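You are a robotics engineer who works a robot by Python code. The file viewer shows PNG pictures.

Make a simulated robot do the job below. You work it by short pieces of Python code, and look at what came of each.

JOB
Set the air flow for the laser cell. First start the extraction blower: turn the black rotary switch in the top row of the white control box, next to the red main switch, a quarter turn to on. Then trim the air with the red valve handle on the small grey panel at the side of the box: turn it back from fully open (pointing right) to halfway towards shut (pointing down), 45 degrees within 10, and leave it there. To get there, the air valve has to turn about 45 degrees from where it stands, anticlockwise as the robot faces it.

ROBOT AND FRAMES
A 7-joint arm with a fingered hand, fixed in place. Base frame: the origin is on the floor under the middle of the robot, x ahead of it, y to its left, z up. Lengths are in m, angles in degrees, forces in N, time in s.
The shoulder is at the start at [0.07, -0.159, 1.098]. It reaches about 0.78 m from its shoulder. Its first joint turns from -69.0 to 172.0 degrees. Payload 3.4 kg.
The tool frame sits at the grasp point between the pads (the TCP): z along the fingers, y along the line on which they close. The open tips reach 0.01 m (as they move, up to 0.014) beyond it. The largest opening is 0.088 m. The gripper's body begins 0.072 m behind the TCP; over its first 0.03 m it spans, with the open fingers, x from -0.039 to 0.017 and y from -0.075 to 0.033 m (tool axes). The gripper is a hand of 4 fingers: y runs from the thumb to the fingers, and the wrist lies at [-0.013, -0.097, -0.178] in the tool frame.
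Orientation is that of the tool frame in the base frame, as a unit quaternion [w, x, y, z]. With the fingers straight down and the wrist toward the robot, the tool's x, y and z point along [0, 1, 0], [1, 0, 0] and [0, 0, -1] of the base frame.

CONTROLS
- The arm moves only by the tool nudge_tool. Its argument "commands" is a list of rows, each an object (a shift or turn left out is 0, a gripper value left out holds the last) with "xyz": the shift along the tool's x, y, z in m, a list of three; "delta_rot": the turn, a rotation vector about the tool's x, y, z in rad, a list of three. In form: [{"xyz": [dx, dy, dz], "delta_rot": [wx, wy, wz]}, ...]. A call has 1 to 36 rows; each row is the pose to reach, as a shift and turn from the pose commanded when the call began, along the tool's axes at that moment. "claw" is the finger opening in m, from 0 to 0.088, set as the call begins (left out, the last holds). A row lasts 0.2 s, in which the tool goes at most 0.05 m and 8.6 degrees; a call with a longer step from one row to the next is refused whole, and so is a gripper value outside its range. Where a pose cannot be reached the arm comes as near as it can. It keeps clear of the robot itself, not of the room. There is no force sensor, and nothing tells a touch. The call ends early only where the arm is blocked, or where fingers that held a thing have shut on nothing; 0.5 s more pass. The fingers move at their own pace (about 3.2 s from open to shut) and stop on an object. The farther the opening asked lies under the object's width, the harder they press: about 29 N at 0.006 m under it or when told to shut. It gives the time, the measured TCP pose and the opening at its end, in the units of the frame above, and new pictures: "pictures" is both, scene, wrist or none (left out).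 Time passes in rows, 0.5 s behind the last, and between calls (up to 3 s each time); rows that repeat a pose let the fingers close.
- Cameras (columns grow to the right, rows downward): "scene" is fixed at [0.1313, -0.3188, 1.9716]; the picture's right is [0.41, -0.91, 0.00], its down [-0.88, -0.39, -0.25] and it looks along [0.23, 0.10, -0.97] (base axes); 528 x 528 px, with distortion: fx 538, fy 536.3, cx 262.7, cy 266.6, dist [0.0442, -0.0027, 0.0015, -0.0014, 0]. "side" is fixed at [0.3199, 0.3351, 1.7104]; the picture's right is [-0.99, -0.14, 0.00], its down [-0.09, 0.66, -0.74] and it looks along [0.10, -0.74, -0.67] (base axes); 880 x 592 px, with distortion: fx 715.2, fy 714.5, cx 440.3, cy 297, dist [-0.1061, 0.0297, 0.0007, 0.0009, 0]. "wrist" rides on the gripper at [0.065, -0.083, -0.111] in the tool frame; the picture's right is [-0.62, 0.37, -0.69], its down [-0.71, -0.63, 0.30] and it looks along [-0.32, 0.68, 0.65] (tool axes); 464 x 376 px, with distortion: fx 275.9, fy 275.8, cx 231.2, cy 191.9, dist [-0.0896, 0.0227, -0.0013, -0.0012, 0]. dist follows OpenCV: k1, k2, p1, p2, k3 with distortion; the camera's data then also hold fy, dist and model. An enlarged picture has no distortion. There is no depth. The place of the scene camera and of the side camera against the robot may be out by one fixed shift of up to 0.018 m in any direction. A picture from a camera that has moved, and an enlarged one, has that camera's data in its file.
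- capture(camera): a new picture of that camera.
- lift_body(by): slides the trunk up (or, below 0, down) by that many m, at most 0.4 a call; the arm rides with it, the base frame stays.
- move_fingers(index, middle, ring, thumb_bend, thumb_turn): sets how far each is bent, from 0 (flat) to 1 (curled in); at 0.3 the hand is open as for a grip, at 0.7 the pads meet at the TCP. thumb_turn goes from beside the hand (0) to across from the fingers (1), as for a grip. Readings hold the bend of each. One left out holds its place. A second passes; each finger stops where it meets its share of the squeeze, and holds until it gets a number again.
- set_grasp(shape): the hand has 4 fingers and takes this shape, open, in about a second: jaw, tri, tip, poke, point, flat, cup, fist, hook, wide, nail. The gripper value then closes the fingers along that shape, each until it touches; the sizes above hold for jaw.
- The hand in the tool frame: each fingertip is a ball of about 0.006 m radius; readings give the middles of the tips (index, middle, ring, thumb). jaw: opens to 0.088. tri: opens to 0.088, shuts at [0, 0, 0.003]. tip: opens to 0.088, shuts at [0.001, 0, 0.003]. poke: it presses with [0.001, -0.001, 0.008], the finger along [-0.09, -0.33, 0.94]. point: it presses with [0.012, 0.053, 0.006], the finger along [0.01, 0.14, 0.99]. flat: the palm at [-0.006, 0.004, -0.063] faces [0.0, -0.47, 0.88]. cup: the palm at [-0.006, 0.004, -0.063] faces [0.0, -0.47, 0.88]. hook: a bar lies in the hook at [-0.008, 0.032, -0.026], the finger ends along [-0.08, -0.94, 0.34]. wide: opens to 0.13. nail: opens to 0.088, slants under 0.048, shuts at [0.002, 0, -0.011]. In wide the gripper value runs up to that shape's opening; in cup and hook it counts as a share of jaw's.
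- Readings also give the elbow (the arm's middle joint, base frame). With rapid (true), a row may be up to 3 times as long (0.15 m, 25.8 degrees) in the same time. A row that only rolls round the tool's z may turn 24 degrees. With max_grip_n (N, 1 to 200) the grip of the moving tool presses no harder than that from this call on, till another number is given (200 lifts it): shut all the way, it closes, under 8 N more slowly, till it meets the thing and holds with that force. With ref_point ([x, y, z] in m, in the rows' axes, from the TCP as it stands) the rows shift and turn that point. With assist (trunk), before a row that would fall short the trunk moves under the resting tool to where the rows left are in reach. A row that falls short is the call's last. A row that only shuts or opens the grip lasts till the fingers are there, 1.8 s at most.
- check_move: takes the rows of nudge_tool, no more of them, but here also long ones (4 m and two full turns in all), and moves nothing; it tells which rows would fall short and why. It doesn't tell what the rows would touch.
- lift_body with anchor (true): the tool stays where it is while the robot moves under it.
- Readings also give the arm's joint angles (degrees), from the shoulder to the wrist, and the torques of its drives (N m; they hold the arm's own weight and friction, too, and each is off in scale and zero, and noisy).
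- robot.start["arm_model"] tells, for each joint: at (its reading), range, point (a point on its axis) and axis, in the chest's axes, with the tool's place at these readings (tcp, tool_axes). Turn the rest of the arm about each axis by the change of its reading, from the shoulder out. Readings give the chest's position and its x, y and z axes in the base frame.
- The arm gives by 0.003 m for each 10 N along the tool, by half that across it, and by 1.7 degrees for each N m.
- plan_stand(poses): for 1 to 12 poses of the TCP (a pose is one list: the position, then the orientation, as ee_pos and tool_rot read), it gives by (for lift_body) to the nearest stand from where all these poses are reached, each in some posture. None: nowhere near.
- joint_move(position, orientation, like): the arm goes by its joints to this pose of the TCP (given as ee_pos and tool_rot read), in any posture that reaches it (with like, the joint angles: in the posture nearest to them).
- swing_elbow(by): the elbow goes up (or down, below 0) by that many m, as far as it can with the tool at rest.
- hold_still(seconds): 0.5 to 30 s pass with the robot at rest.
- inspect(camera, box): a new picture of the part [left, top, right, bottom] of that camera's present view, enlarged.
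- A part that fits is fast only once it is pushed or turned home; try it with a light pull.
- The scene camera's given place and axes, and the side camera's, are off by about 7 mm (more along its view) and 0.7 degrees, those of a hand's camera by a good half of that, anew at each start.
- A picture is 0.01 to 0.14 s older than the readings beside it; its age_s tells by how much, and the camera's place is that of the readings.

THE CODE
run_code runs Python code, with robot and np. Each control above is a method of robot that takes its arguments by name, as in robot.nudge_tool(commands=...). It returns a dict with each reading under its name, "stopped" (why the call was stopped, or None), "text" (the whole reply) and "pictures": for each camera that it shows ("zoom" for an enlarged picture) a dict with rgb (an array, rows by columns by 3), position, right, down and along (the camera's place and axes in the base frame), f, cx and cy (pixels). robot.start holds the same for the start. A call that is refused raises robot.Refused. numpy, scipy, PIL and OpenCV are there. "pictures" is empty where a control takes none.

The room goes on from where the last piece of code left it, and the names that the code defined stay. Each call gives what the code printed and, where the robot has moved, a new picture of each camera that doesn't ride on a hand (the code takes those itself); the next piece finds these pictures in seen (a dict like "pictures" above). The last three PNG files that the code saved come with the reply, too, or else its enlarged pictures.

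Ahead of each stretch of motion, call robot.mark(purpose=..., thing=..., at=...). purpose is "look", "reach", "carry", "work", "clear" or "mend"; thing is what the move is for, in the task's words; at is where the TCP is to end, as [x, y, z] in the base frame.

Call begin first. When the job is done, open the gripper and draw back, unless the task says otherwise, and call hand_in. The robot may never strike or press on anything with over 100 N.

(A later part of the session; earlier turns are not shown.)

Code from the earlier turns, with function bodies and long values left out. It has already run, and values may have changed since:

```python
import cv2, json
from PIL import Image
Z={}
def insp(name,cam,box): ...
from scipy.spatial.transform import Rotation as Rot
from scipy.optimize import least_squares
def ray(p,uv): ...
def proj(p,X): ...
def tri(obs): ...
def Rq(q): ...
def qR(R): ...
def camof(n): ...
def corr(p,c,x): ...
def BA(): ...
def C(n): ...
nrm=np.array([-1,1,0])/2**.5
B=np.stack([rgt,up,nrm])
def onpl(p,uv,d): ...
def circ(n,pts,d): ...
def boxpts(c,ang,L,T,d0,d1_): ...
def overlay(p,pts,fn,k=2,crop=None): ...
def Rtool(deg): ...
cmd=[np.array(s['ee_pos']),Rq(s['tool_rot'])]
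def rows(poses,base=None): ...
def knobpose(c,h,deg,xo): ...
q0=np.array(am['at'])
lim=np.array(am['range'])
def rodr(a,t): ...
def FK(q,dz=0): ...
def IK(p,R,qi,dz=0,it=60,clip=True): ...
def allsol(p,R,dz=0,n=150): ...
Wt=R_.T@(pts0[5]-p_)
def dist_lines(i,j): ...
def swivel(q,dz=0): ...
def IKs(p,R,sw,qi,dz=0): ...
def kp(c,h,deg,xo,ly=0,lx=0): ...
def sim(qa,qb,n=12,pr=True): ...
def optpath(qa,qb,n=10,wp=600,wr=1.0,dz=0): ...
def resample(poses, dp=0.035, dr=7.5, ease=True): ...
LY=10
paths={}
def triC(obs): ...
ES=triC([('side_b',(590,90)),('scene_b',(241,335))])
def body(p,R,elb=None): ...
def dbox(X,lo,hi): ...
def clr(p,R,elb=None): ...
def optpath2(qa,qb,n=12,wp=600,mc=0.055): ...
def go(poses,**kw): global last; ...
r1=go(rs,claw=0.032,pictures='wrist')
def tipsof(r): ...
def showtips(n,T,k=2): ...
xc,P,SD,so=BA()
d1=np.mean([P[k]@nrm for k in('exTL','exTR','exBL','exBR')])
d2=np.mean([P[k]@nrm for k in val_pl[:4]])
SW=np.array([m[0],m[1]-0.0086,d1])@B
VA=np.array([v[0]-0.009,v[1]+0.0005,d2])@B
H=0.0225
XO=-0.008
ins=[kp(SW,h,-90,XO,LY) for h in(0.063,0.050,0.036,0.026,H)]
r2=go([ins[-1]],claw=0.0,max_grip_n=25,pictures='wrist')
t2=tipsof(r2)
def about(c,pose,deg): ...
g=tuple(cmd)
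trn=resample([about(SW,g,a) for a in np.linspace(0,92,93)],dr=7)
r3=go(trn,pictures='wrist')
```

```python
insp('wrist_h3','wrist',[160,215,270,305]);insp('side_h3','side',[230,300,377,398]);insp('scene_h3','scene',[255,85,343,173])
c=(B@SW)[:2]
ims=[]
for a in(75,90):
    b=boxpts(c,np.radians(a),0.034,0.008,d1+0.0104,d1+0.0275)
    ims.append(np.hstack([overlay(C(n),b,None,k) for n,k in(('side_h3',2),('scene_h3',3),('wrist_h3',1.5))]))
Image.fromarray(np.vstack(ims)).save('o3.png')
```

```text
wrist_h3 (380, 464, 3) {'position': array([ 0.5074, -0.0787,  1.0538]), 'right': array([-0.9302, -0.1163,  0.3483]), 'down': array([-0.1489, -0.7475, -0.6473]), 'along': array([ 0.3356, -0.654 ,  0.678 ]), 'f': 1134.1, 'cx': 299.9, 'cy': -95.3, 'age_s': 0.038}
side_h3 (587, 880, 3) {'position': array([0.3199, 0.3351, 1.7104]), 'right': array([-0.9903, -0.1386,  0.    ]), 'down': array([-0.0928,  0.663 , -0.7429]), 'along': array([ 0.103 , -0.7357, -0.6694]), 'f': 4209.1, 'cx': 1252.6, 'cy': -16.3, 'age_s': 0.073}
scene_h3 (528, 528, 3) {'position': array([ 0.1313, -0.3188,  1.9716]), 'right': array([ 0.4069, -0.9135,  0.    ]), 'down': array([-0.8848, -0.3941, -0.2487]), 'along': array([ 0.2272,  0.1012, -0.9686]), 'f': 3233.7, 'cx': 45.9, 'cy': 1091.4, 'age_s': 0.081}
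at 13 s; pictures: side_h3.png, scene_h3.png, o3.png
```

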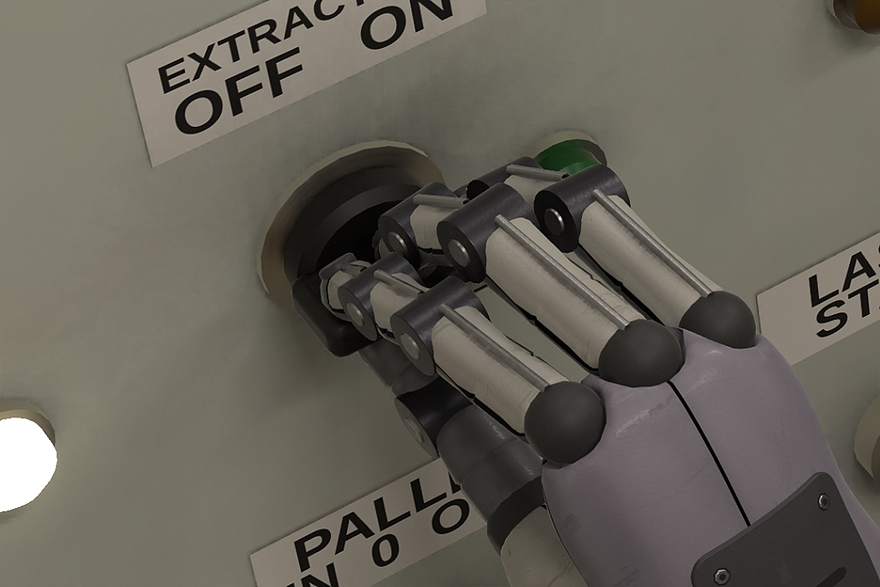

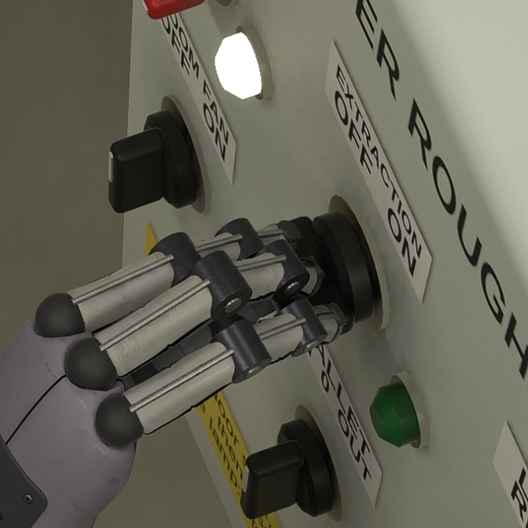

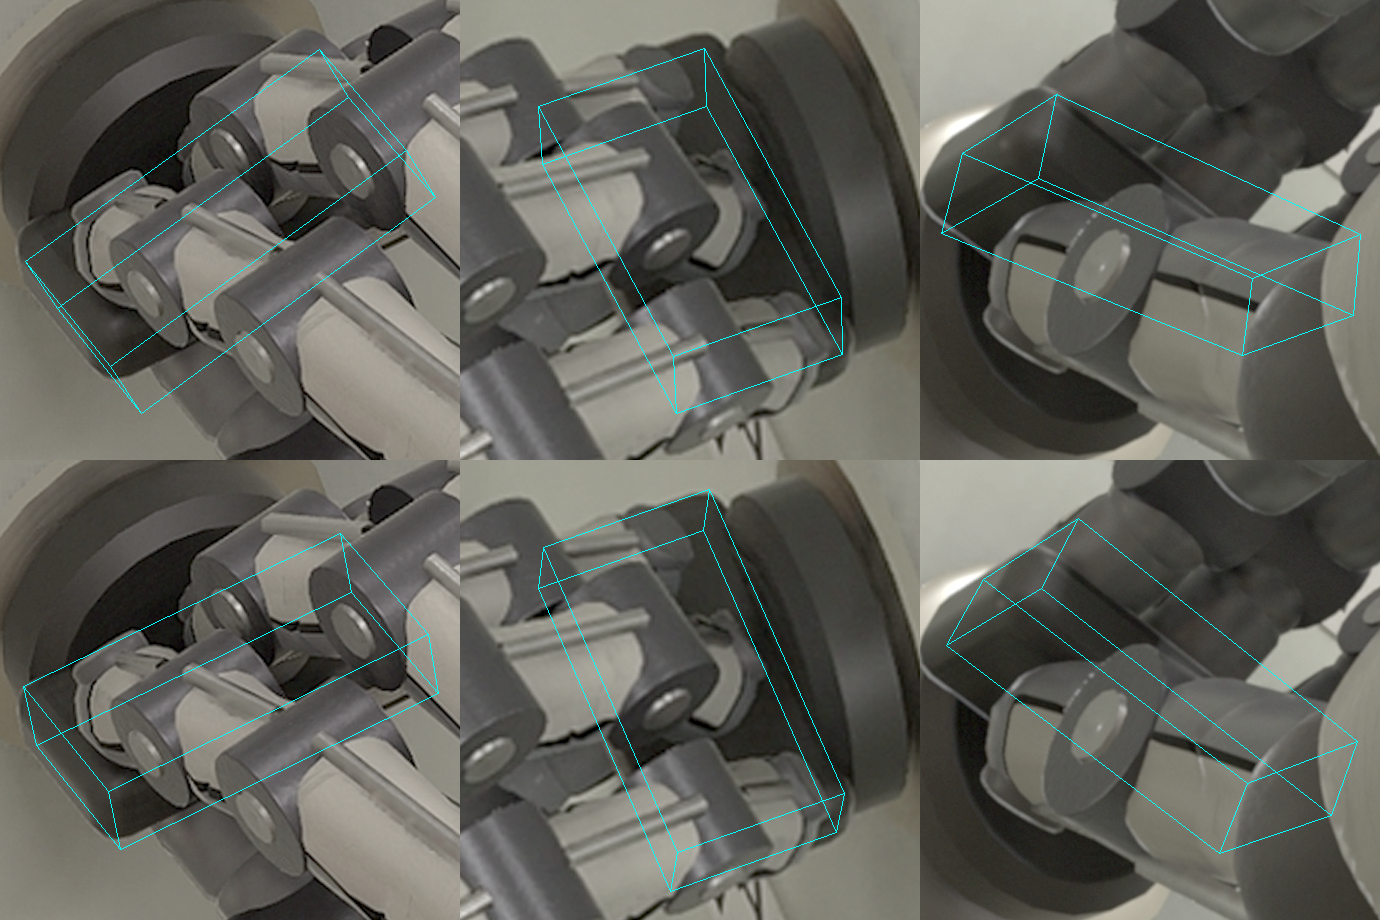

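```python
robot.mark(purpose='clear',thing='black rotary switch of the extraction blower',at=(cmd[0]+nrm*0.05).round(4).tolist())
r4=go([tuple(cmd)],claw=0.032)
insp('side_h4','side',[230,300,377,398]);insp('wrist_h4','wrist',[150,200,300,345])
```

```text
t: 14.9
ee_pos: [0.5586, -0.1953, 1.1358]
tool_rot: [0.623, 0.631, 0.316, 0.337]
finger_gap: 0.0316
shape: jaw
bend: [0.55, 0.55, 0.56, 0.55, 1.0]
fingertips: [[0.0044, 0.0223, 0.0037], [-0.0091, 0.022, 0.0036], [-0.0243, 0.0218, -0.0004], [-0.0006, -0.0222, 0.0031]]
joint angles: [102.6, 47.2, 64.2, 117.1, -33.3, 112.1, -80.7]
joint torques: [10.5, -0.05, 5.7, -0.07, -0.52, 0.07, -0.02]
elbow: [0.2765, -0.3471, 1.1306]
joints allow a turn about the tool's z of: [90.0, -120.0]
trunk travel left (down, up): [-0.721, 0.119]
chest position: [0.0002, -0.0013, 1.0979]
chest axes: [[1.0, 0.0, -0.0006], [0.0, 1.0, 0.0012], [0.0006, -0.0012, 1.0]]
err mm [-0.5 -1.2  1.9] deg [ 0.14  0.01 -0.16]
side_h4 (587, 880, 3) {'position': array([0.3199, 0.3351, 1.7104]), 'right': array([-0.9903, -0.1386,  0.    ]), 'down': array([-0.0928,  0.663 , -0.7429]), 'along': array([ 0.103 , -0.7357, -0.6694]), 'f': 4209.1, 'cx': 1252.6, 'cy': -16.3, 'age_s': 0.103}
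wrist_h4 (380, 464, 3) {'position': array([ 0.5069, -0.0764,  1.0539]), 'right': array([-0.9305, -0.1198,  0.3461]), 'down': array([-0.1466, -0.7442, -0.6517]), 'along': array([ 0.3356, -0.6572,  0.6749]), 'f': 696.2, 'cx': 247.8, 'cy': -20.6, 'age_s': 0.034}
at 15 s; pictures: scene, side, side_h4.png, wrist_h4.png
```

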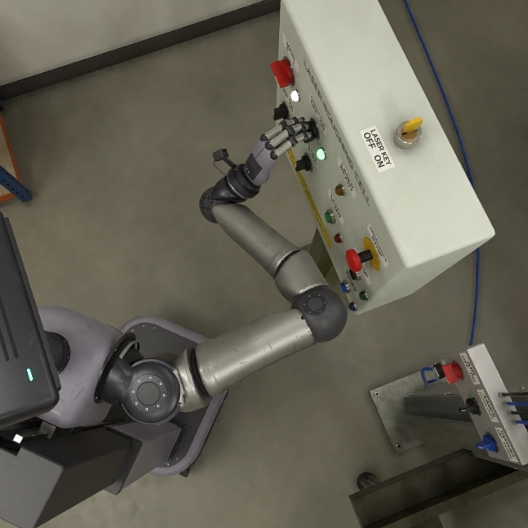

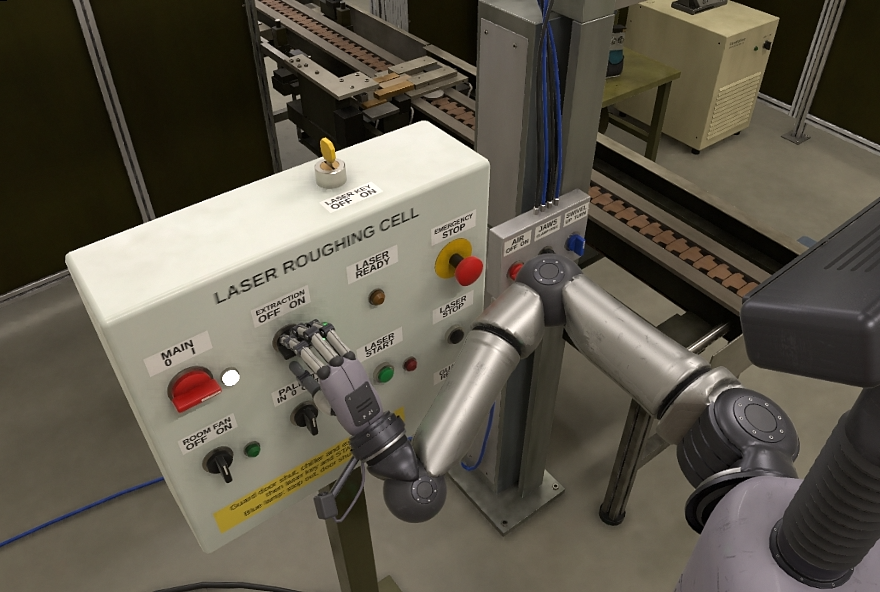

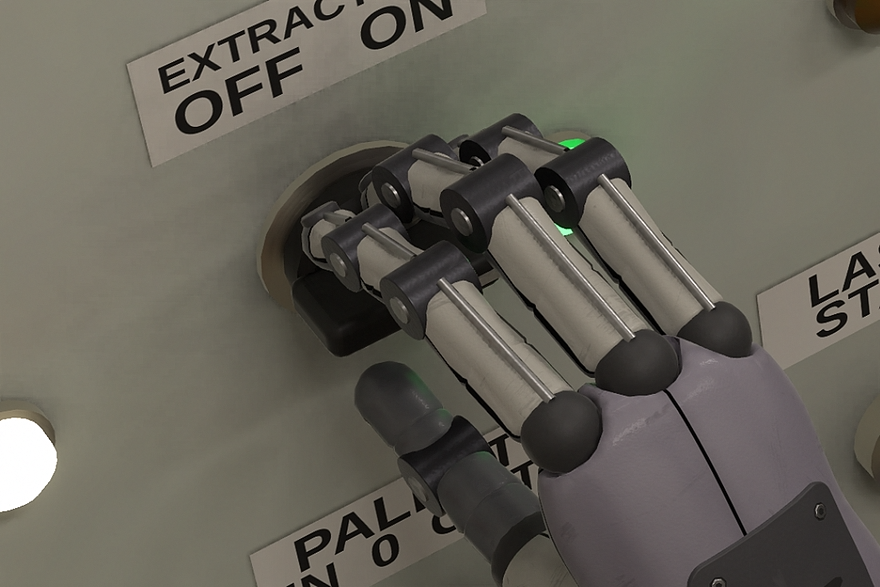

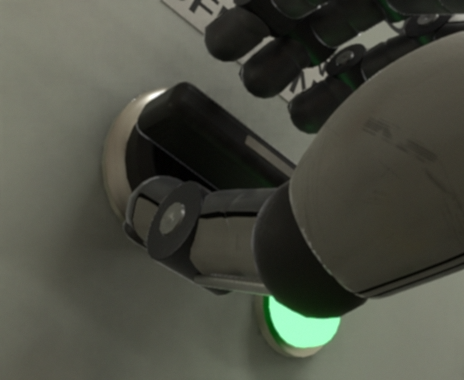

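```python
def follow(q,poses,dz=0):
    out=[]
    for p,R in poses:
        q,e=IK(p,R,q,dz);out.append(q)
    return np.array(out)
print('min-norm model',follow(q0,paths['b',105,1100][1])[-1].round(0),'real',r1['joint angles'])
print('min-norm model',follow(np.array(r1['joint angles']),ins)[-1].round(0),'real',r2['joint angles'])
print('min-norm model',follow(np.array(r2['joint angles']),trn)[-1].round(0),'real',r3['joint angles'])
print([round(swivel(np.array(r['joint angles']))) for r in(r1,r2,r3)])
for nm,a,b in(('box bottom right',('side_b',(620,452)),('scene_b',(250,526))),('gauge',('side_b',(720,216)),('scene_valve2',(70,192))),('vp top left',('side_valve',(207,168)),('scene_valve2',(259,55))),('blue lamp',('side_b',(616,430)),('scene_b',(228,501)))):
    print(nm,B@triC([a,b]))
qc=np.array(r4['joint angles'])
for dz in(0,-0.15):
 for a0 in(0,180):
  for sw in(60,100,140,170):
    out=[];q=np.array([95,99,26,86,-62,99,-14.]) if a0==0 else np.array([61,124,87,113,26,27,87.])
    for h,a in((0.07,a0),(0.0225,a0),(0.0225,a0-48)):
        q=IKs(*kp(VA,h,a,-0.004,0),sw,q,dz);out.append(q.round(0).astype(int))
    print(dz,a0,sw,*out)
```

```text
min-norm model [ 123.   59.   71.  134.   27.   79. -171.] real [125.9, 58.1, 68.8, 134.3, 27.2, 78.9, -170.0]
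min-norm model [ 128.   61.   63.  128.   25.   69. -172.] real [137.4, 57.7, 53.5, 127.4, 26.9, 66.8, -167.3]
min-norm model [101.  48.  66. 117. -35. 111. -81.] real [102.8, 47.4, 64.0, 117.1, -33.4, 112.0, -81.0]
[104, 109, 106]
box bottom right [ 0.048   0.8219 -0.5636]
gauge [ 0.2186  0.8228 -0.6731]
vp top left [ 0.1842  1.0146 -0.691 ]
blue lamp [ 0.0324  0.8642 -0.5489]
0 0 60 [ 141  157   43   95 -130   48  -10] [ 147  148   40   85 -127   49  -10] [ 143  147   52   82 -176   43   -5]
0 0 100 [119 132  29  95 -95  74 -23] [127 125  25  85 -92  74 -20] [ 117  128   40   82 -126   56  -34]
0 0 140 [ 89 106  30  95 -67 103 -19] [ 98  99  23  85 -62  99 -14] [ 79 107  44  82 -91  80 -43]
0 0 170 [-37  99 135  95 -41 120  -5] [-61 102 160  85 -35 114  -1] [ -9 101 108  82 -68  99 -39]
0 180 60 [130 149  65 122  40  57  25] [134 140  62 112  40  56  25] [141 139  47 115  -4  69  13]
0 180 100 [ 88 136  73 122  34  36  63] [ 88 127  74 112  38  35  61] [ 95 117  63 115   6  68  48]
0 180 140 [ 35 131  94 122  -6  26 131] [ 30 125 101 112   1  22 128] [ 15 117 115 115  14  62  84]
0 180 170 [ -3 137 108 122 -33  35 180] [ -9 134 115 112 -33  29 184] [-23 132 132 115  17  56 112]
-0.15 0 60 [ 132  152   61  117 -100   30  -32] [136 143  58 107 -99  31 -31] [ 131  142   70  100 -181   25   14]
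-0.15 0 100 [ 94 136  63 117 -78  63 -31] [ 96 127  64 107 -75  62 -29] [  91  132   73  100 -115   43  -32]
-0.15 0 140 [ 41 125  84 117 -58  94 -18] [ 35 119  92 107 -53  91 -16] [ 41 126  87 100 -84  72 -38]
-0.15 0 170 [ -3 127 106 117 -37 113  -1] [-11 125 114 107 -32 107   2] [  2 128 100 100 -65  94 -32]
-0.15 180 60 [120 134  92 124  59  75  28] [123 126  88 113  56  73  27] [135 125  70 120  17  85   3]
-0.15 180 100 [ 72 141 108 124  70  44  45] [ 69 132 109 113  70  43  44] [ 70 124 106 120  32  71  34]
-0.15 180 140 [ 32 154 112 124  64  11  74] [ 27 146 116 113  75  12  65] [ 21 140 124 120  38  51  66]
-0.15 180 170 [  5 163 108 124 -70  16 224] [  1 156 113 113 -75  13 232] [ -5 155 124 120  31  36  96]
at 15 s; pictures: none, as the robot has not moved
```

```python
import time
BOX=([-0.42,0.81,d1-0.16],[0.058,1.265,d1])
VP=([0.178,0.70,d2-0.3],[0.41,1.02,d2+0.028]);COL=([0.17,0,d2-0.4],[0.5,2,d2-0.02])
def sd(Cc,lo,hi):
    lo=np.array(lo);hi=np.array(hi);d=np.abs(Cc-(lo+hi)/2)-(hi-lo)/2
    return np.linalg.norm(np.maximum(d,0),axis=1)+np.minimum(d.max(1),0)
HS=np.array([[0.005,0.022,0.003,0.009],[-0.023,0.022,0,0.009],[0,-0.022,0.003,0.009],[-0.009,0.035,-0.03,0.027],[0,-0.033,-0.04,0.016],[-0.01,0.0,-0.075,0.033],[-0.011,-0.04,-0.105,0.035],[-0.012,-0.07,-0.14,0.04],[*Wt,0.047],[0.07,-0.088,-0.116,0.026]])
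def spheres(f):
    p,R,pts,_=f
    c=np.vstack([HS[:,:3]@R.T+p]+[pts[5]*(1-t)+pts[3]*t for t in(0.25,0.5,0.75,1)]+[(pts[1]+pts[3])/2])
    return c,np.r_[HS[:,3],0.045,0.05,0.055,0.05,0.055]
def clears(f):
    c,r=spheres(f);cc=c@B.T
    box=np.minimum(sd(cc,*BOX),sd(cc,[-0.39,0.85,d1],[0.045,1.16,d1+0.015]))
    box=np.minimum(box,sd(cc,[-0.39,0.97,d1],[-0.23,1.17,d1+0.03]))-r
    es=np.linalg.norm(c-ES,axis=1)-r-0.022
    vp=np.minimum(sd(cc,*VP),sd(cc,*COL))-r
    tor=(np.hypot(c[:,0]-0.02,c[:,1])-0.13-r)[:-1]
    return box.min(),es.min(),vp.min(),tor.min()
from scipy.interpolate import CubicSpline
def plan(qa,goal,qb,n=16,wp=500,wr=1.0,mc=0.05,bump=np.zeros(7)):
    K=5;tk=np.linspace(0,1,K+1);T=np.linspace(0,1,n+1)
    def Q(x,T): return CubicSpline(tk,np.vstack([qa,x.reshape(K,7)]),bc_type='natural')(T)
    def res(x):
        qs=Q(x,T);f=[FK(q) for q in qs];r=[]
        PP=np.array([a[0] for a in f]);RR=np.array([a[1] for a in f])
        r+=list((np.diff(qs,axis=0)*[1.2,1.2,1.2,1.2,1,1,1]).ravel())+list(wp*np.diff(PP,axis=0).ravel())+list(wr*40*np.diff(RR,axis=0).ravel())
        r+=list(800*np.diff(np.vstack([PP[0]-nrm*0.025,PP,PP[-1]-nrm*0.025]),2,axis=0).ravel())
        r+=list((10*np.maximum(0,qs-(lim[:,1]-4))+10*np.maximum(0,lim[:,0]+4-qs))[1:].ravel())
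        for t,ff in zip(T[1:],f[1:]):
            r+=list(4000*np.maximum(0,np.array([min(mc,0.015+0.25*t),mc+0.01,min(mc,0.025+0.2*(1-t)),0.04])-clears(ff)))
        r+=list(2e4*(f[-1][0]-goal[0]))+list(2e3*(f[-1][1]-goal[1]).ravel())
        return r
    x0=np.array([qa+(qb-qa)*t+bump*np.sin(np.pi*t) for t in tk[1:]]).ravel()
    so=least_squares(res,x0,max_nfev=60)
    return Q(so.x,np.linspace(0,1,81)),so.cost
back=(cmd[0]+nrm*0.028,cmd[1])
qa=IK(*back,qc)[0];print(qa.round(0),np.round(clears(FK(qa)),3))
PL={}
t0=time.time()
for nm,goal,qb in(('up',kp(VA,0.07,0,-0.004,0),[100,115,28,95,-78,92,-21]),('down',kp(VA,0.07,180,-0.004,0),[88,136,73,122,34,36,63])):
    qs,cost=plan(qa,goal,np.array(qb,float),bump=np.array([0,10,0,30,0,0,0.]));PL[nm]=(qs,goal)
    f=[FK(q) for q in qs]
    print(nm,round(cost),'len',sum(np.linalg.norm(b[0]-a[0]) for a,b in zip(f,f[1:])).round(3),'rot',round(sum(np.degrees(Rot.from_matrix(a[1].T@b[1]).magnitude()) for a,b in zip(f,f[1:]))),time.time()-t0)
    for q,ff in list(zip(qs,f))[::8]: print(q.round(0),(B@ff[0]-[0,0,d1]).round(3),'z',ff[1][:,2].round(2),np.round(clears(ff),3),round(swivel(q)))
```

```text
[ 98.  47.  69. 121. -37. 115. -86.] [0.009 0.032 0.222 0.198]
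up 4879 len 0.603 rot 48 5.372018575668335
[ 98.  47.  69. 121. -37. 115. -86.] [-0.257  1.137  0.052] z [ 0.82 -0.57  0.01] [0.009 0.032 0.222 0.198] 102
[ 88.  57.  69. 131. -55. 109. -83.] [-0.227  1.106  0.085] z [ 0.91 -0.41  0.08] [0.042 0.069 0.19  0.159] 98
[ 82.  66.  66. 138. -68. 107. -80.] [-0.188  1.085  0.11 ] z [ 0.94 -0.31  0.12] [0.075 0.107 0.185 0.129] 97
[ 81.  74.  58. 140. -75. 108. -74.] [-0.142  1.057  0.104] z [ 0.94 -0.33  0.11] [0.072 0.106 0.197 0.122] 101
[ 83.  83.  48. 139. -79. 111. -66.] [-0.086  1.026  0.088] z [ 0.92 -0.39  0.08] [0.057 0.078 0.219 0.126] 108
[ 83.  94.  39. 138. -85. 111. -57.] [-0.025  1.     0.083] z [ 0.9  -0.43  0.06] [0.053 0.082 0.242 0.129] 117
[ 83. 103.  33. 135. -88. 110. -48.] [0.033 0.977 0.08 ] z [ 0.88 -0.48  0.03] [0.051 0.112 0.201 0.139] 127
[ 83. 110.  32. 127. -86. 110. -39.] [0.093 0.955 0.059] z [ 0.83 -0.56  0.02] [0.052 0.15  0.156 0.17 ] 133
[ 85. 112.  32. 117. -81. 108. -32.] [0.149 0.939 0.026] z [ 0.77 -0.64  0.03] [0.081 0.19  0.114 0.216] 135
[ 90. 112.  30. 106. -76. 104. -26.] [ 0.19   0.925 -0.013] z [ 0.73 -0.68  0.02] [0.093 0.227 0.073 0.24 ] 135
[ 96. 110.  27.  95. -72.  99. -20.] [ 0.22   0.916 -0.056] z [ 0.71 -0.71 -0.  ] [0.084 0.26  0.03  0.248] 134
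down 10915 len 0.791 rot 250 10.319994926452637
[ 98.  47.  69. 121. -37. 115. -86.] [-0.257  1.137  0.052] z [ 0.82 -0.57  0.01] [0.009 0.032 0.222 0.198] 102
[ 91.  57.  60. 131. -53. 109. -69.] [-0.231  1.075  0.087] z [ 0.96 -0.27  0.02] [0.041 0.071 0.191 0.154] 102
[ 85.  65.  53. 139. -59. 104. -49.] [-0.204  1.01   0.119] z [ 0.99  0.01 -0.12] [0.072 0.113 0.185 0.112] 103
[ 80.  70.  49. 141. -49.  99. -27.] [-0.175  0.921  0.122] z [ 0.91  0.16 -0.38] [0.067 0.144 0.19  0.091] 105
[ 76.  76.  47. 140. -32.  92.  -6.] [-0.122  0.837  0.112] z [ 0.81  0.2  -0.56] [0.05  0.168 0.203 0.093] 109
[ 75.  87.  48. 140. -19.  82.  10.] [-0.056  0.797  0.097] z [ 0.78  0.18 -0.6 ] [0.054 0.202 0.233 0.112] 114
[ 75. 103.  52. 140.  -8.  69.  20.] [0.012 0.79  0.076] z [ 0.81  0.1  -0.57] [0.053 0.18  0.185 0.145] 116
[ 75. 119.  59. 139.   7.  56.  28.] [0.086 0.808 0.052] z [ 0.87 -0.07 -0.49] [0.046 0.172 0.149 0.187] 115
[ 77. 132.  66. 136.  21.  45.  36.] [0.15  0.847 0.022] z [ 0.9  -0.29 -0.33] [0.071 0.208 0.106 0.203] 111
[ 83. 137.  71. 130.  29.  39.  47.] [ 0.195  0.885 -0.016] z [ 0.85 -0.51 -0.14] [0.114 0.206 0.069 0.205] 105
[ 91. 136.  72. 122.  35.  37.  60.] [ 0.228  0.916 -0.056] z [ 0.71 -0.71 -0.  ] [0.129 0.205 0.03  0.215] 97
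at 15 s; pictures: none, as the robot has not moved
```

```python
goal=kp(VA,0.068,0,XO,LY)
qs,cost=plan(qa,goal,np.array([100,115,28,95,-78,92,-21.]),bump=np.array([0,10,0,30,0,0,0.]),mc=0.055)
dense=[(cmd[0]+nrm*0.028*t,cmd[1]) for t in np.linspace(0,1,6)[:-1]]+[FK(q)[:2] for q in qs[:-1]]+[goal]
rs=resample(dense,dp=0.034,dr=7)
qf=follow(qc,rs)
for (p,R),q in zip(rs,qf): print((B@p-[0,0,d1]).round(3),q.round(0),np.round(clears(FK(q)),3),round(swivel(q)),FK(q)[2][3].round(2))
ex=[kp(VA,H,a,XO,LY) for a in(0,-25,-55)]
for q in follow(qf[-1],ex): print(q.round(0),np.round(clears(FK(q)),3))
print(len(rs),robot.check_move(commands=rows(rs+ex))['text'])
```

```text
[-0.256  1.137  0.038] [102.  46.  64. 119. -34. 115. -82.] [-0.005  0.032  0.227  0.207] 106 [ 0.28 -0.34  1.13]
[-0.251  1.127  0.058] [ 98.  48.  67. 123. -40. 115. -84.] [0.015 0.036 0.217 0.192] 103 [ 0.28 -0.35  1.12]
[-0.233  1.107  0.077] [ 96.  52.  62. 128. -48. 115. -80.] [0.034 0.051 0.204 0.168] 103 [ 0.26 -0.37  1.11]
[-0.211  1.094  0.096] [ 95.  57.  57. 133. -57. 115. -77.] [0.054 0.069 0.194 0.146] 104 [ 0.24 -0.38  1.1 ]
[-0.185  1.082  0.111] [ 94.  62.  52. 137. -66. 115. -75.] [0.077 0.088 0.188 0.129] 105 [ 0.22 -0.4   1.09]
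[-0.157  1.067  0.115] [ 93.  68.  46. 140. -73. 114. -72.] [0.083 0.111 0.189 0.12 ] 106 [ 0.2  -0.41  1.09]
[-0.13   1.051  0.11 ] [ 92.  73.  42. 140. -78. 113. -69.] [0.078 0.103 0.197 0.119] 108 [ 0.17 -0.42  1.08]
[-0.102  1.035  0.103] [ 91.  79.  39. 140. -81. 113. -65.] [0.07  0.089 0.209 0.12 ] 110 [ 0.14 -0.43  1.08]
[-0.074  1.021  0.097] [ 90.  85.  37. 139. -83. 112. -61.] [0.064 0.082 0.224 0.123] 112 [ 0.11 -0.44  1.08]
[-0.045  1.008  0.093] [ 88.  91.  35. 138. -86. 111. -56.] [0.061 0.083 0.243 0.125] 116 [ 0.08 -0.44  1.08]
[-0.015  0.995  0.092] [ 87.  97.  33. 137. -89. 110. -51.] [0.059 0.092 0.239 0.128] 120 [ 0.05 -0.44  1.08]
[0.015 0.984 0.09 ] [ 85. 102.  32. 136. -91. 109. -46.] [0.058 0.106 0.218 0.134] 125 [ 0.02 -0.44  1.08]
[0.044 0.972 0.084] [ 83. 107.  32. 133. -91. 108. -41.] [0.057 0.124 0.197 0.144] 130 [ 0.   -0.43  1.08]
[0.073 0.962 0.074] [ 82. 110.  32. 130. -90. 108. -36.] [0.052 0.141 0.175 0.16 ] 133 [-0.01 -0.43  1.09]
[0.101 0.953 0.06 ] [ 82. 111.  32. 125. -88. 108. -33.] [0.058 0.159 0.152 0.18 ] 136 [-0.02 -0.43  1.09]
[0.127 0.945 0.043] [ 82. 112.  33. 120. -86. 108. -29.] [0.069 0.177 0.13  0.203] 137 [-0.02 -0.42  1.09]
[0.152 0.937 0.025] [ 83. 112.  33. 115. -83. 107. -25.] [0.084 0.197 0.11  0.228] 138 [-0.02 -0.42  1.09]
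[0.175 0.929 0.003] [ 84. 111.  32. 108. -80. 106. -20.] [0.103 0.217 0.089 0.239] 139 [-0.02 -0.43  1.08]
[ 0.194  0.921 -0.022] [ 86. 109.  32. 101. -78. 104. -16.] [0.106 0.237 0.064 0.249] 141 [-0.01 -0.43  1.08]
[ 0.209  0.917 -0.045] [ 87. 107.  31.  94. -76. 101. -11.] [0.104 0.253 0.041 0.251] 142 [-0.   -0.43  1.08]
[ 0.217  0.916 -0.057] [ 88. 106.  30.  91. -74. 100.  -9.] [0.104 0.261 0.028 0.252] 143 [ 0.01 -0.43  1.08]
[ 92.  98.  25.  81. -67.  99.  -4.] [ 0.086  0.258 -0.017  0.259]
[ 84. 104.  37.  80. -86.  87. -19.] [ 0.128  0.262 -0.017  0.254]
[  73.  112.   53.   83. -104.   69.  -35.] [ 0.114  0.257 -0.017  0.249]
21 every row is in reach
fingertips at the last pose, as now bent (base frame): [[0.328, -0.611, 0.919], [0.324, -0.618, 0.93], [0.317, -0.623, 0.943], [0.299, -0.638, 0.897]]
at 15 s; pictures: scene, side
```

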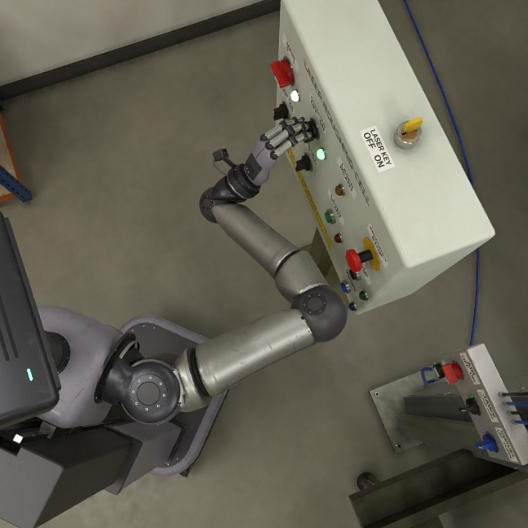

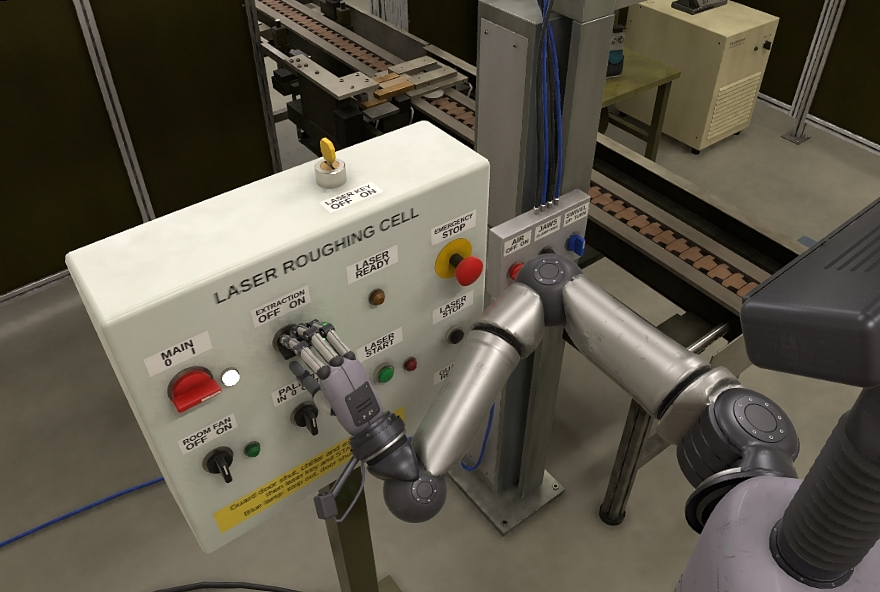

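```python
w=np.array([[min(clears(FK(IKs(*rs[i],sw,qf[i])))[1:3]) for sw in(70,85,100,115)] for i in range(4)]);print(w)
assert w.min()>0.02
robot.mark(purpose='reach',thing='red air valve handle',at=kp(VA,H,0,XO,LY)[0].round(4).tolist())
r5=go(rs,pictures='wrist')
Z['w5']=r5['pictures']['wrist'];t5=tipsof(r5)
insp('scene_h5','scene',[400,335,488,423]);insp('side_h5','side',[465,230,612,328])
showtips('scene_h5',t5);showtips('side_h5',t5,1.5)
im=showtips('w5',t5,3)
for k in['airTR','airBR','jawTL','jawBL','jawTR','jawBR','vmark','jmark']:
    uv=proj(C('w5'),P[k]);print(k,uv*3+1);cv2.drawMarker(im,tuple(int(a) for a in uv*3+1),(0,255,255),cv2.MARKER_CROSS,8)
Image.fromarray(im).save('w5_o.png')
```

```text
[[0.1048 0.0661 0.0371 0.037 ]
 [0.1159 0.0753 0.0406 0.0355]
 [0.1384 0.0944 0.0593 0.0384]
 [0.1507 0.1173 0.0769 0.0481]]
t: 19.5
ee_pos: [0.2782, -0.5904, 0.9189]
tool_rot: [0.629, 0.625, 0.328, 0.326]
finger_gap: 0.0315
shape: jaw
bend: [0.55, 0.55, 0.56, 0.55, 1.0]
fingertips: [[0.0044, 0.0223, 0.0037], [-0.0091, 0.022, 0.0036], [-0.0243, 0.0218, -0.0004], [-0.0006, -0.0222, 0.0031]]
joint angles: [98.2, 114.6, 28.8, 91.5, -84.1, 91.9, -10.7]
joint torques: [-0.99, -1.45, 4.5, 0.12, 0.01, 0.41, -0.04]
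elbow: [-0.0307, -0.4208, 1.0602]
joints allow a turn about the tool's z of: [280.0, -200.0]
trunk travel left (down, up): [-0.721, 0.119]
chest position: [-0.0006, -0.0016, 1.0975]
chest axes: [[1.0, 0.0, 0.0006], [0.0, 1.0, 0.0021], [-0.0006, -0.0021, 1.0]]
err mm [4.2 3.3 1.5] deg [-0.21  0.09 -0.29]
scene_h5 (528, 528, 3) {'position': array([ 0.1313, -0.3188,  1.9716]), 'right': array([ 0.4069, -0.9135,  0.    ]), 'down': array([-0.8848, -0.3941, -0.2487]), 'along': array([ 0.2272,  0.1012, -0.9686]), 'f': 3236.7, 'cx': -819.8, 'cy': -409.1, 'age_s': 0.083}
side_h5 (587, 880, 3) {'position': array([0.3199, 0.3351, 1.7104]), 'right': array([-0.9903, -0.1386,  0.    ]), 'down': array([-0.0928,  0.663 , -0.7429]), 'along': array([ 0.103 , -0.7357, -0.6694]), 'f': 4250.5, 'cx': -147.1, 'cy': 401.3, 'age_s': 0.075}
scene_h5 [[170.2058 256.5875]
 [194.5776 294.3591]
 [212.1216 343.682 ]
 [138.3102 276.098 ]]
side_h5 [[442.1324 307.071 ]
 [471.5553 284.9003]
 [515.4407 265.9278]
 [440.8116 417.1494]]
w5 [[229.3801 216.0439]
 [242.6436 230.9154]
 [261.4017 245.4874]
 [204.2451 281.9685]]
airTR [713.5977 702.1528]
airBR [677.7789 778.5791]
jawTL [737.1954 721.2045]
jawBL [702.9183 797.2841]
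jawTR [865.7109 829.8193]
jawBR [843.3524 909.8537]
vmark [601.767  844.5767]
jmark [804.8968 953.257 ]
at 20 s; pictures: scene, side, scene_h5_o.png, side_h5_o.png, w5_o.png
```

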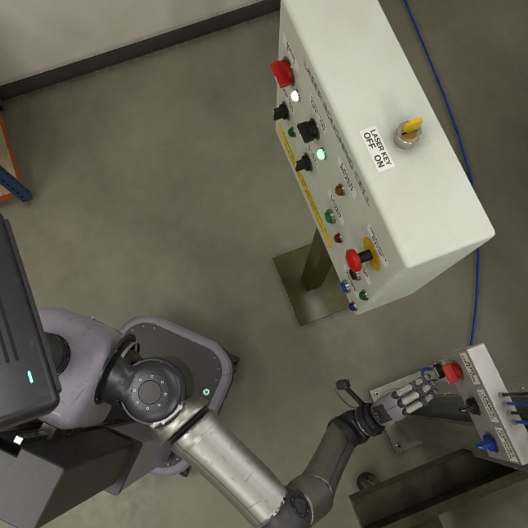

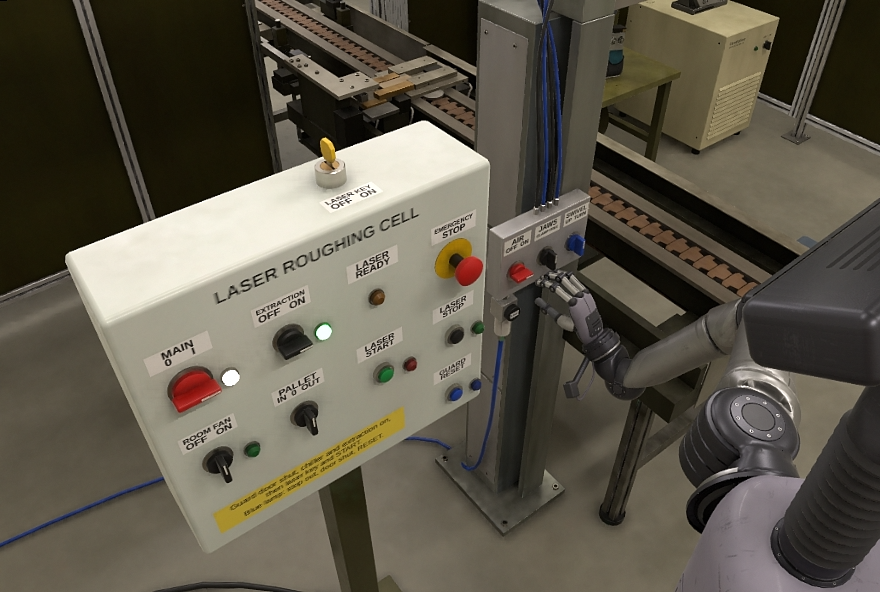

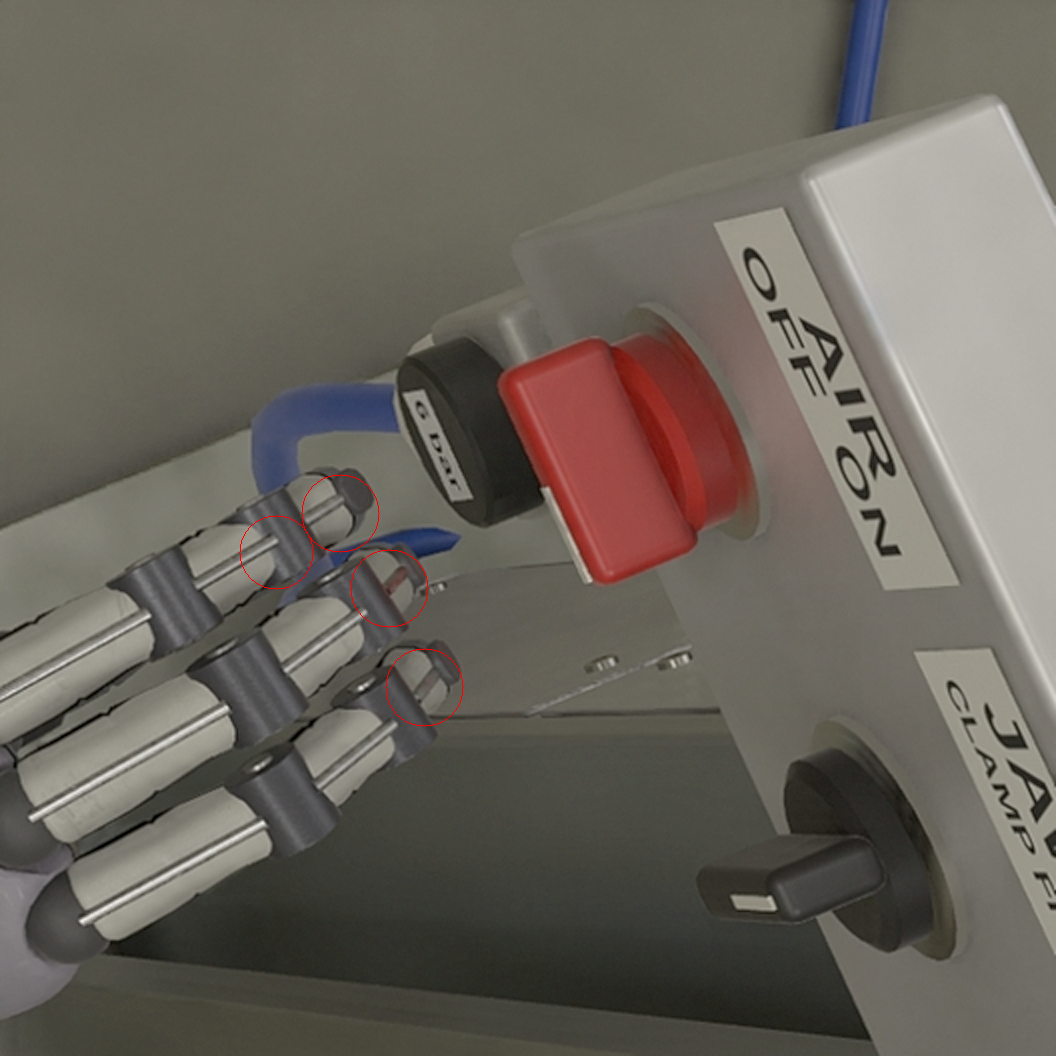

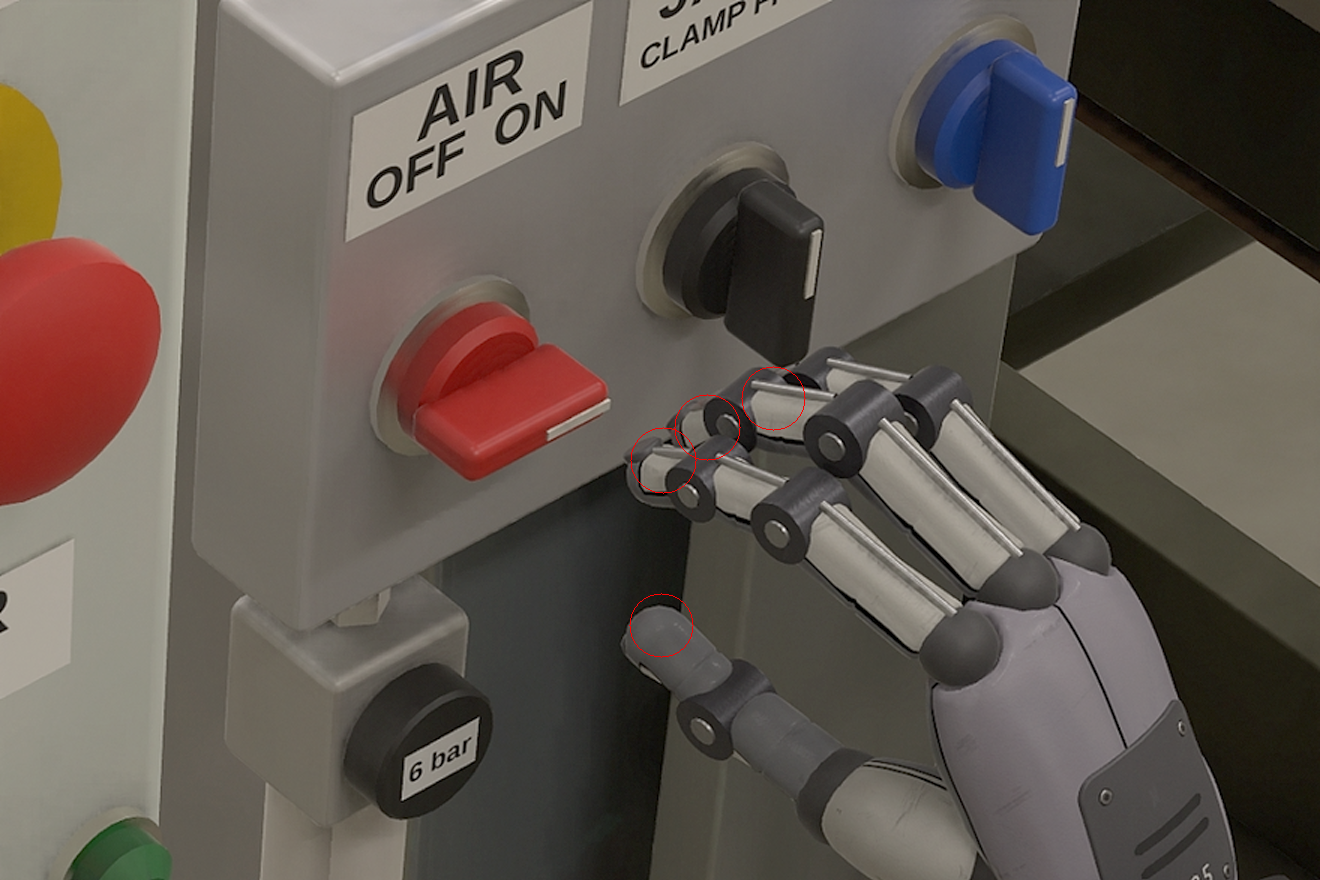

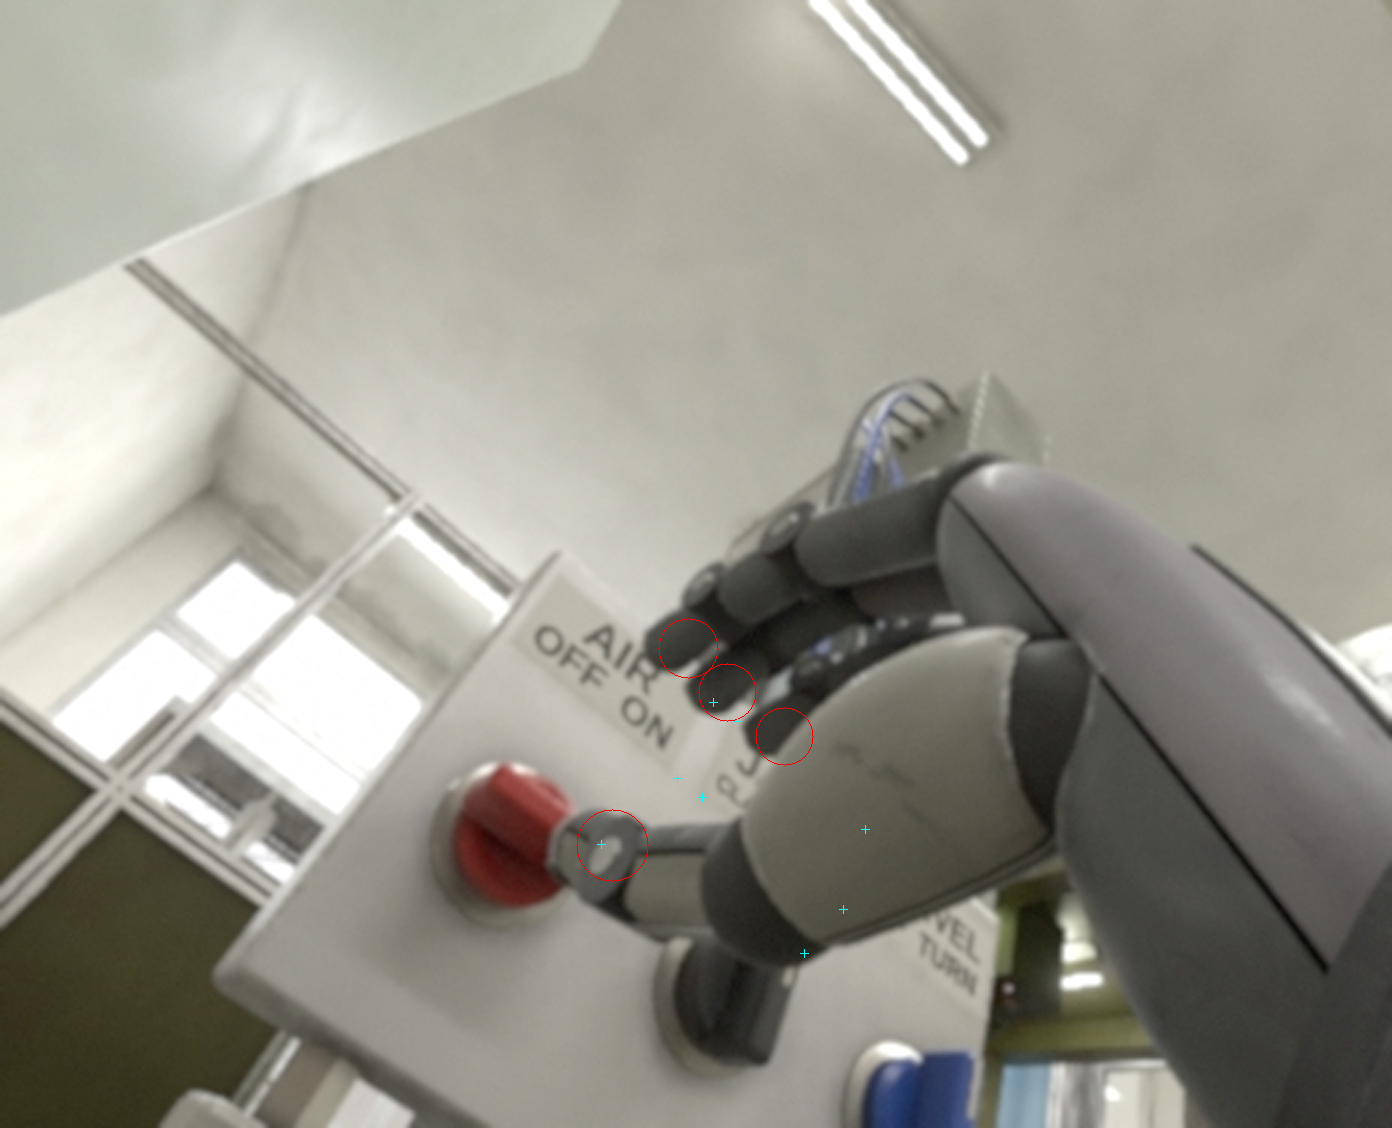

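```python
obs=[('scene_h5',0,(167,252)),('scene_h5',1,(193,290)),('scene_h5',2,(210,339)),('side_h5',0,(442,313)),('side_h5',3,(440,425))]
so=least_squares(lambda d:np.concatenate([proj(C(n),t5[i]+d)-uv for n,i,uv in obs]),np.zeros(3),x_scale=0.001)
pact=np.array(r5['ee_pos'])+so.x
print('offset from reading',B@so.x,'from plan',B@(pact-cmd[0]))
# valve centre from its blade and bezel
print('mark ends',B@triC([('scene_h5',(547/2,487/2)),('side_h5',(547/1.5,437/1.5))]),B@triC([('scene_h5',(589/2,581/2)),('side_h5',(609/1.5,404/1.5))]))
print(circ('side_h5',np.array([(370,412),(385,358),(430,303),(480,277),(515,285),(400,454)])/1.5,d2+0.001),B@VA)
b=boxpts((B@VA)[:2],np.pi/2,0.036,0.008,d2+0.0104,d2+0.0275)
Image.fromarray(np.hstack([overlay(C(n),b,None,k) for n,k in(('side_h5',2),('scene_h5',3))])).save('o5.png')
```

```text
offset from reading [-0.0011 -0.0015  0.0002] from plan [0.0031 0.0018 0.0017]
mark ends [ 0.2258  0.9144 -0.6576] [ 0.2417  0.9149 -0.6573]
(array([0.2241, 0.9156, 0.0203]), array([ 0.    ,  0.0001, -0.0001, -0.    ,  0.0001, -0.0001])) [ 0.2245  0.9156 -0.6851]
at 20 s; pictures: o5.png
```

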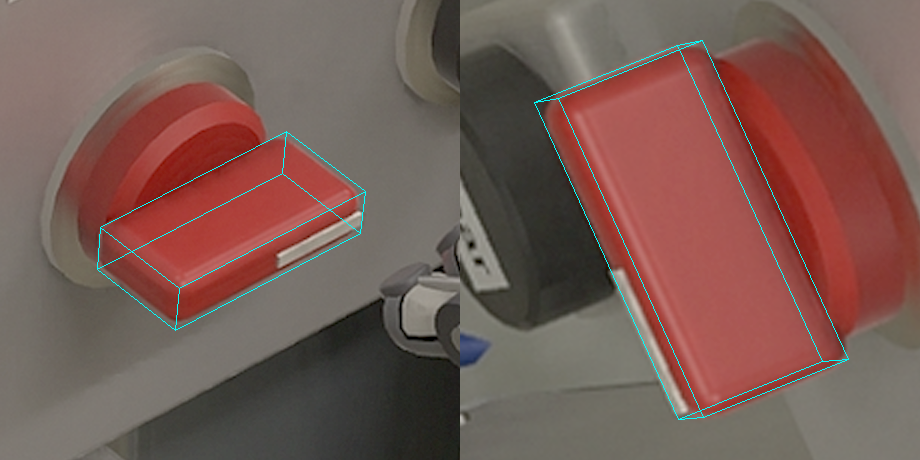

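```python
cmd[0]=cmd[0]+np.array([0.0027,0.0016,0.0012])@B
ins=[kp(VA,h,0,XO,LY) for h in(0.062,0.049,0.035,0.026,H)]
r=go(ins)
r6=go([ins[-1]],claw=0.0)
t6=tipsof(r6);print((t6-VA)@B.T)
insp('scene_h6','scene',[400,335,488,423]);insp('side_h6','side',[465,230,612,328]);insp('wrist_h6','wrist',[160,215,270,305])
showtips('scene_h6',t6);showtips('side_h6',t6,1.5)
```

```text
t: 21.0
ee_pos: [0.3152, -0.6192, 0.9157]
tool_rot: [0.629, 0.626, 0.327, 0.325]
finger_gap: 0.0315
shape: jaw
bend: [0.55, 0.55, 0.56, 0.55, 1.0]
fingertips: [[0.0044, 0.0223, 0.0037], [-0.0091, 0.022, 0.0036], [-0.0243, 0.0218, -0.0004], [-0.0006, -0.0222, 0.0031]]
joint angles: [108.6, 107.6, 20.6, 81.4, -79.3, 89.5, -7.4]
joint torques: [0.82, -3.82, 4.0, -0.56, 0.03, 0.46, -0.01]
elbow: [0.0086, -0.4299, 1.0495]
joints allow a turn about the tool's z of: [310.0, -200.0]
trunk travel left (down, up): [-0.721, 0.119]
chest position: [-0.0004, -0.0017, 1.0976]
chest axes: [[1.0, 0.0, 0.0004], [0.0, 1.0, 0.0021], [-0.0004, -0.0021, 1.0]]
err mm [-1.6  0.1  0.5] deg [-0.14 -0.09 -0.26]
t: 22.9
ee_pos: [0.3144, -0.6193, 0.9173]
tool_rot: [0.631, 0.623, 0.328, 0.325]
finger_gap: 0.0
shape: jaw
bend: [0.68, 0.7, 0.7, 0.66, 1.0]
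fingertips: [[0.0056, 0.0053, 0.0032], [-0.0107, 0.0055, 0.0036], [-0.0227, 0.0066, 0.0004], [0.0008, -0.0103, 0.0025]]
joint angles: [108.6, 107.6, 20.8, 81.4, -79.4, 89.6, -7.5]
joint torques: [-0.42, -3.48, 2.89, -0.33, 0.13, -0.28, 0.01]
elbow: [0.0086, -0.4299, 1.0495]
joints allow a turn about the tool's z of: [310.0, -200.0]
trunk travel left (down, up): [-0.721, 0.119]
chest position: [-0.0013, -0.0011, 1.0984]
chest axes: [[1.0, 0.0, 0.0009], [0.0, 1.0, 0.0013], [-0.0009, -0.0013, 1.0]]
err mm [-1.   1.7  1. ] deg [-0.46  0.02 -0.52]
[[-0.015   0.007   0.0228]
 [ 0.001   0.0074  0.0195]
 [ 0.0134  0.0085  0.0206]
 [-0.01   -0.0086  0.0225]]
scene_h6 (528, 528, 3) {'position': array([ 0.1313, -0.3188,  1.9716]), 'right': array([ 0.4069, -0.9135,  0.    ]), 'down': array([-0.8848, -0.3941, -0.2487]), 'along': array([ 0.2272,  0.1012, -0.9686]), 'f': 3236.7, 'cx': -819.8, 'cy': -409.1, 'age_s': 0.075}
side_h6 (587, 880, 3) {'position': array([0.3199, 0.3351, 1.7104]), 'right': array([-0.9903, -0.1386,  0.    ]), 'down': array([-0.0928,  0.663 , -0.7429]), 'along': array([ 0.103 , -0.7357, -0.6694]), 'f': 4250.5, 'cx': -147.1, 'cy': 401.3, 'age_s': 0.067}
wrist_h6 (380, 464, 3) {'position': array([ 0.262 , -0.5028,  0.8326]), 'right': array([-0.9232, -0.1062,  0.3694]), 'down': array([-0.1604, -0.7669, -0.6215]), 'along': array([ 0.3493, -0.633 ,  0.6909]), 'f': 1134.1, 'cx': 299.9, 'cy': -95.3, 'age_s': 0.032}
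scene_h6 [[273.0545 188.8625]
 [304.0532 232.3663]
 [319.0565 270.2253]
 [264.9077 205.6426]]
side_h6 [[312.7336 283.0965]
 [346.8906 254.9272]
 [381.5036 237.2159]
 [321.2951 316.8608]]
at 23 s; pictures: scene, side, wrist_h6.png, scene_h6_o.png, side_h6_o.png
```

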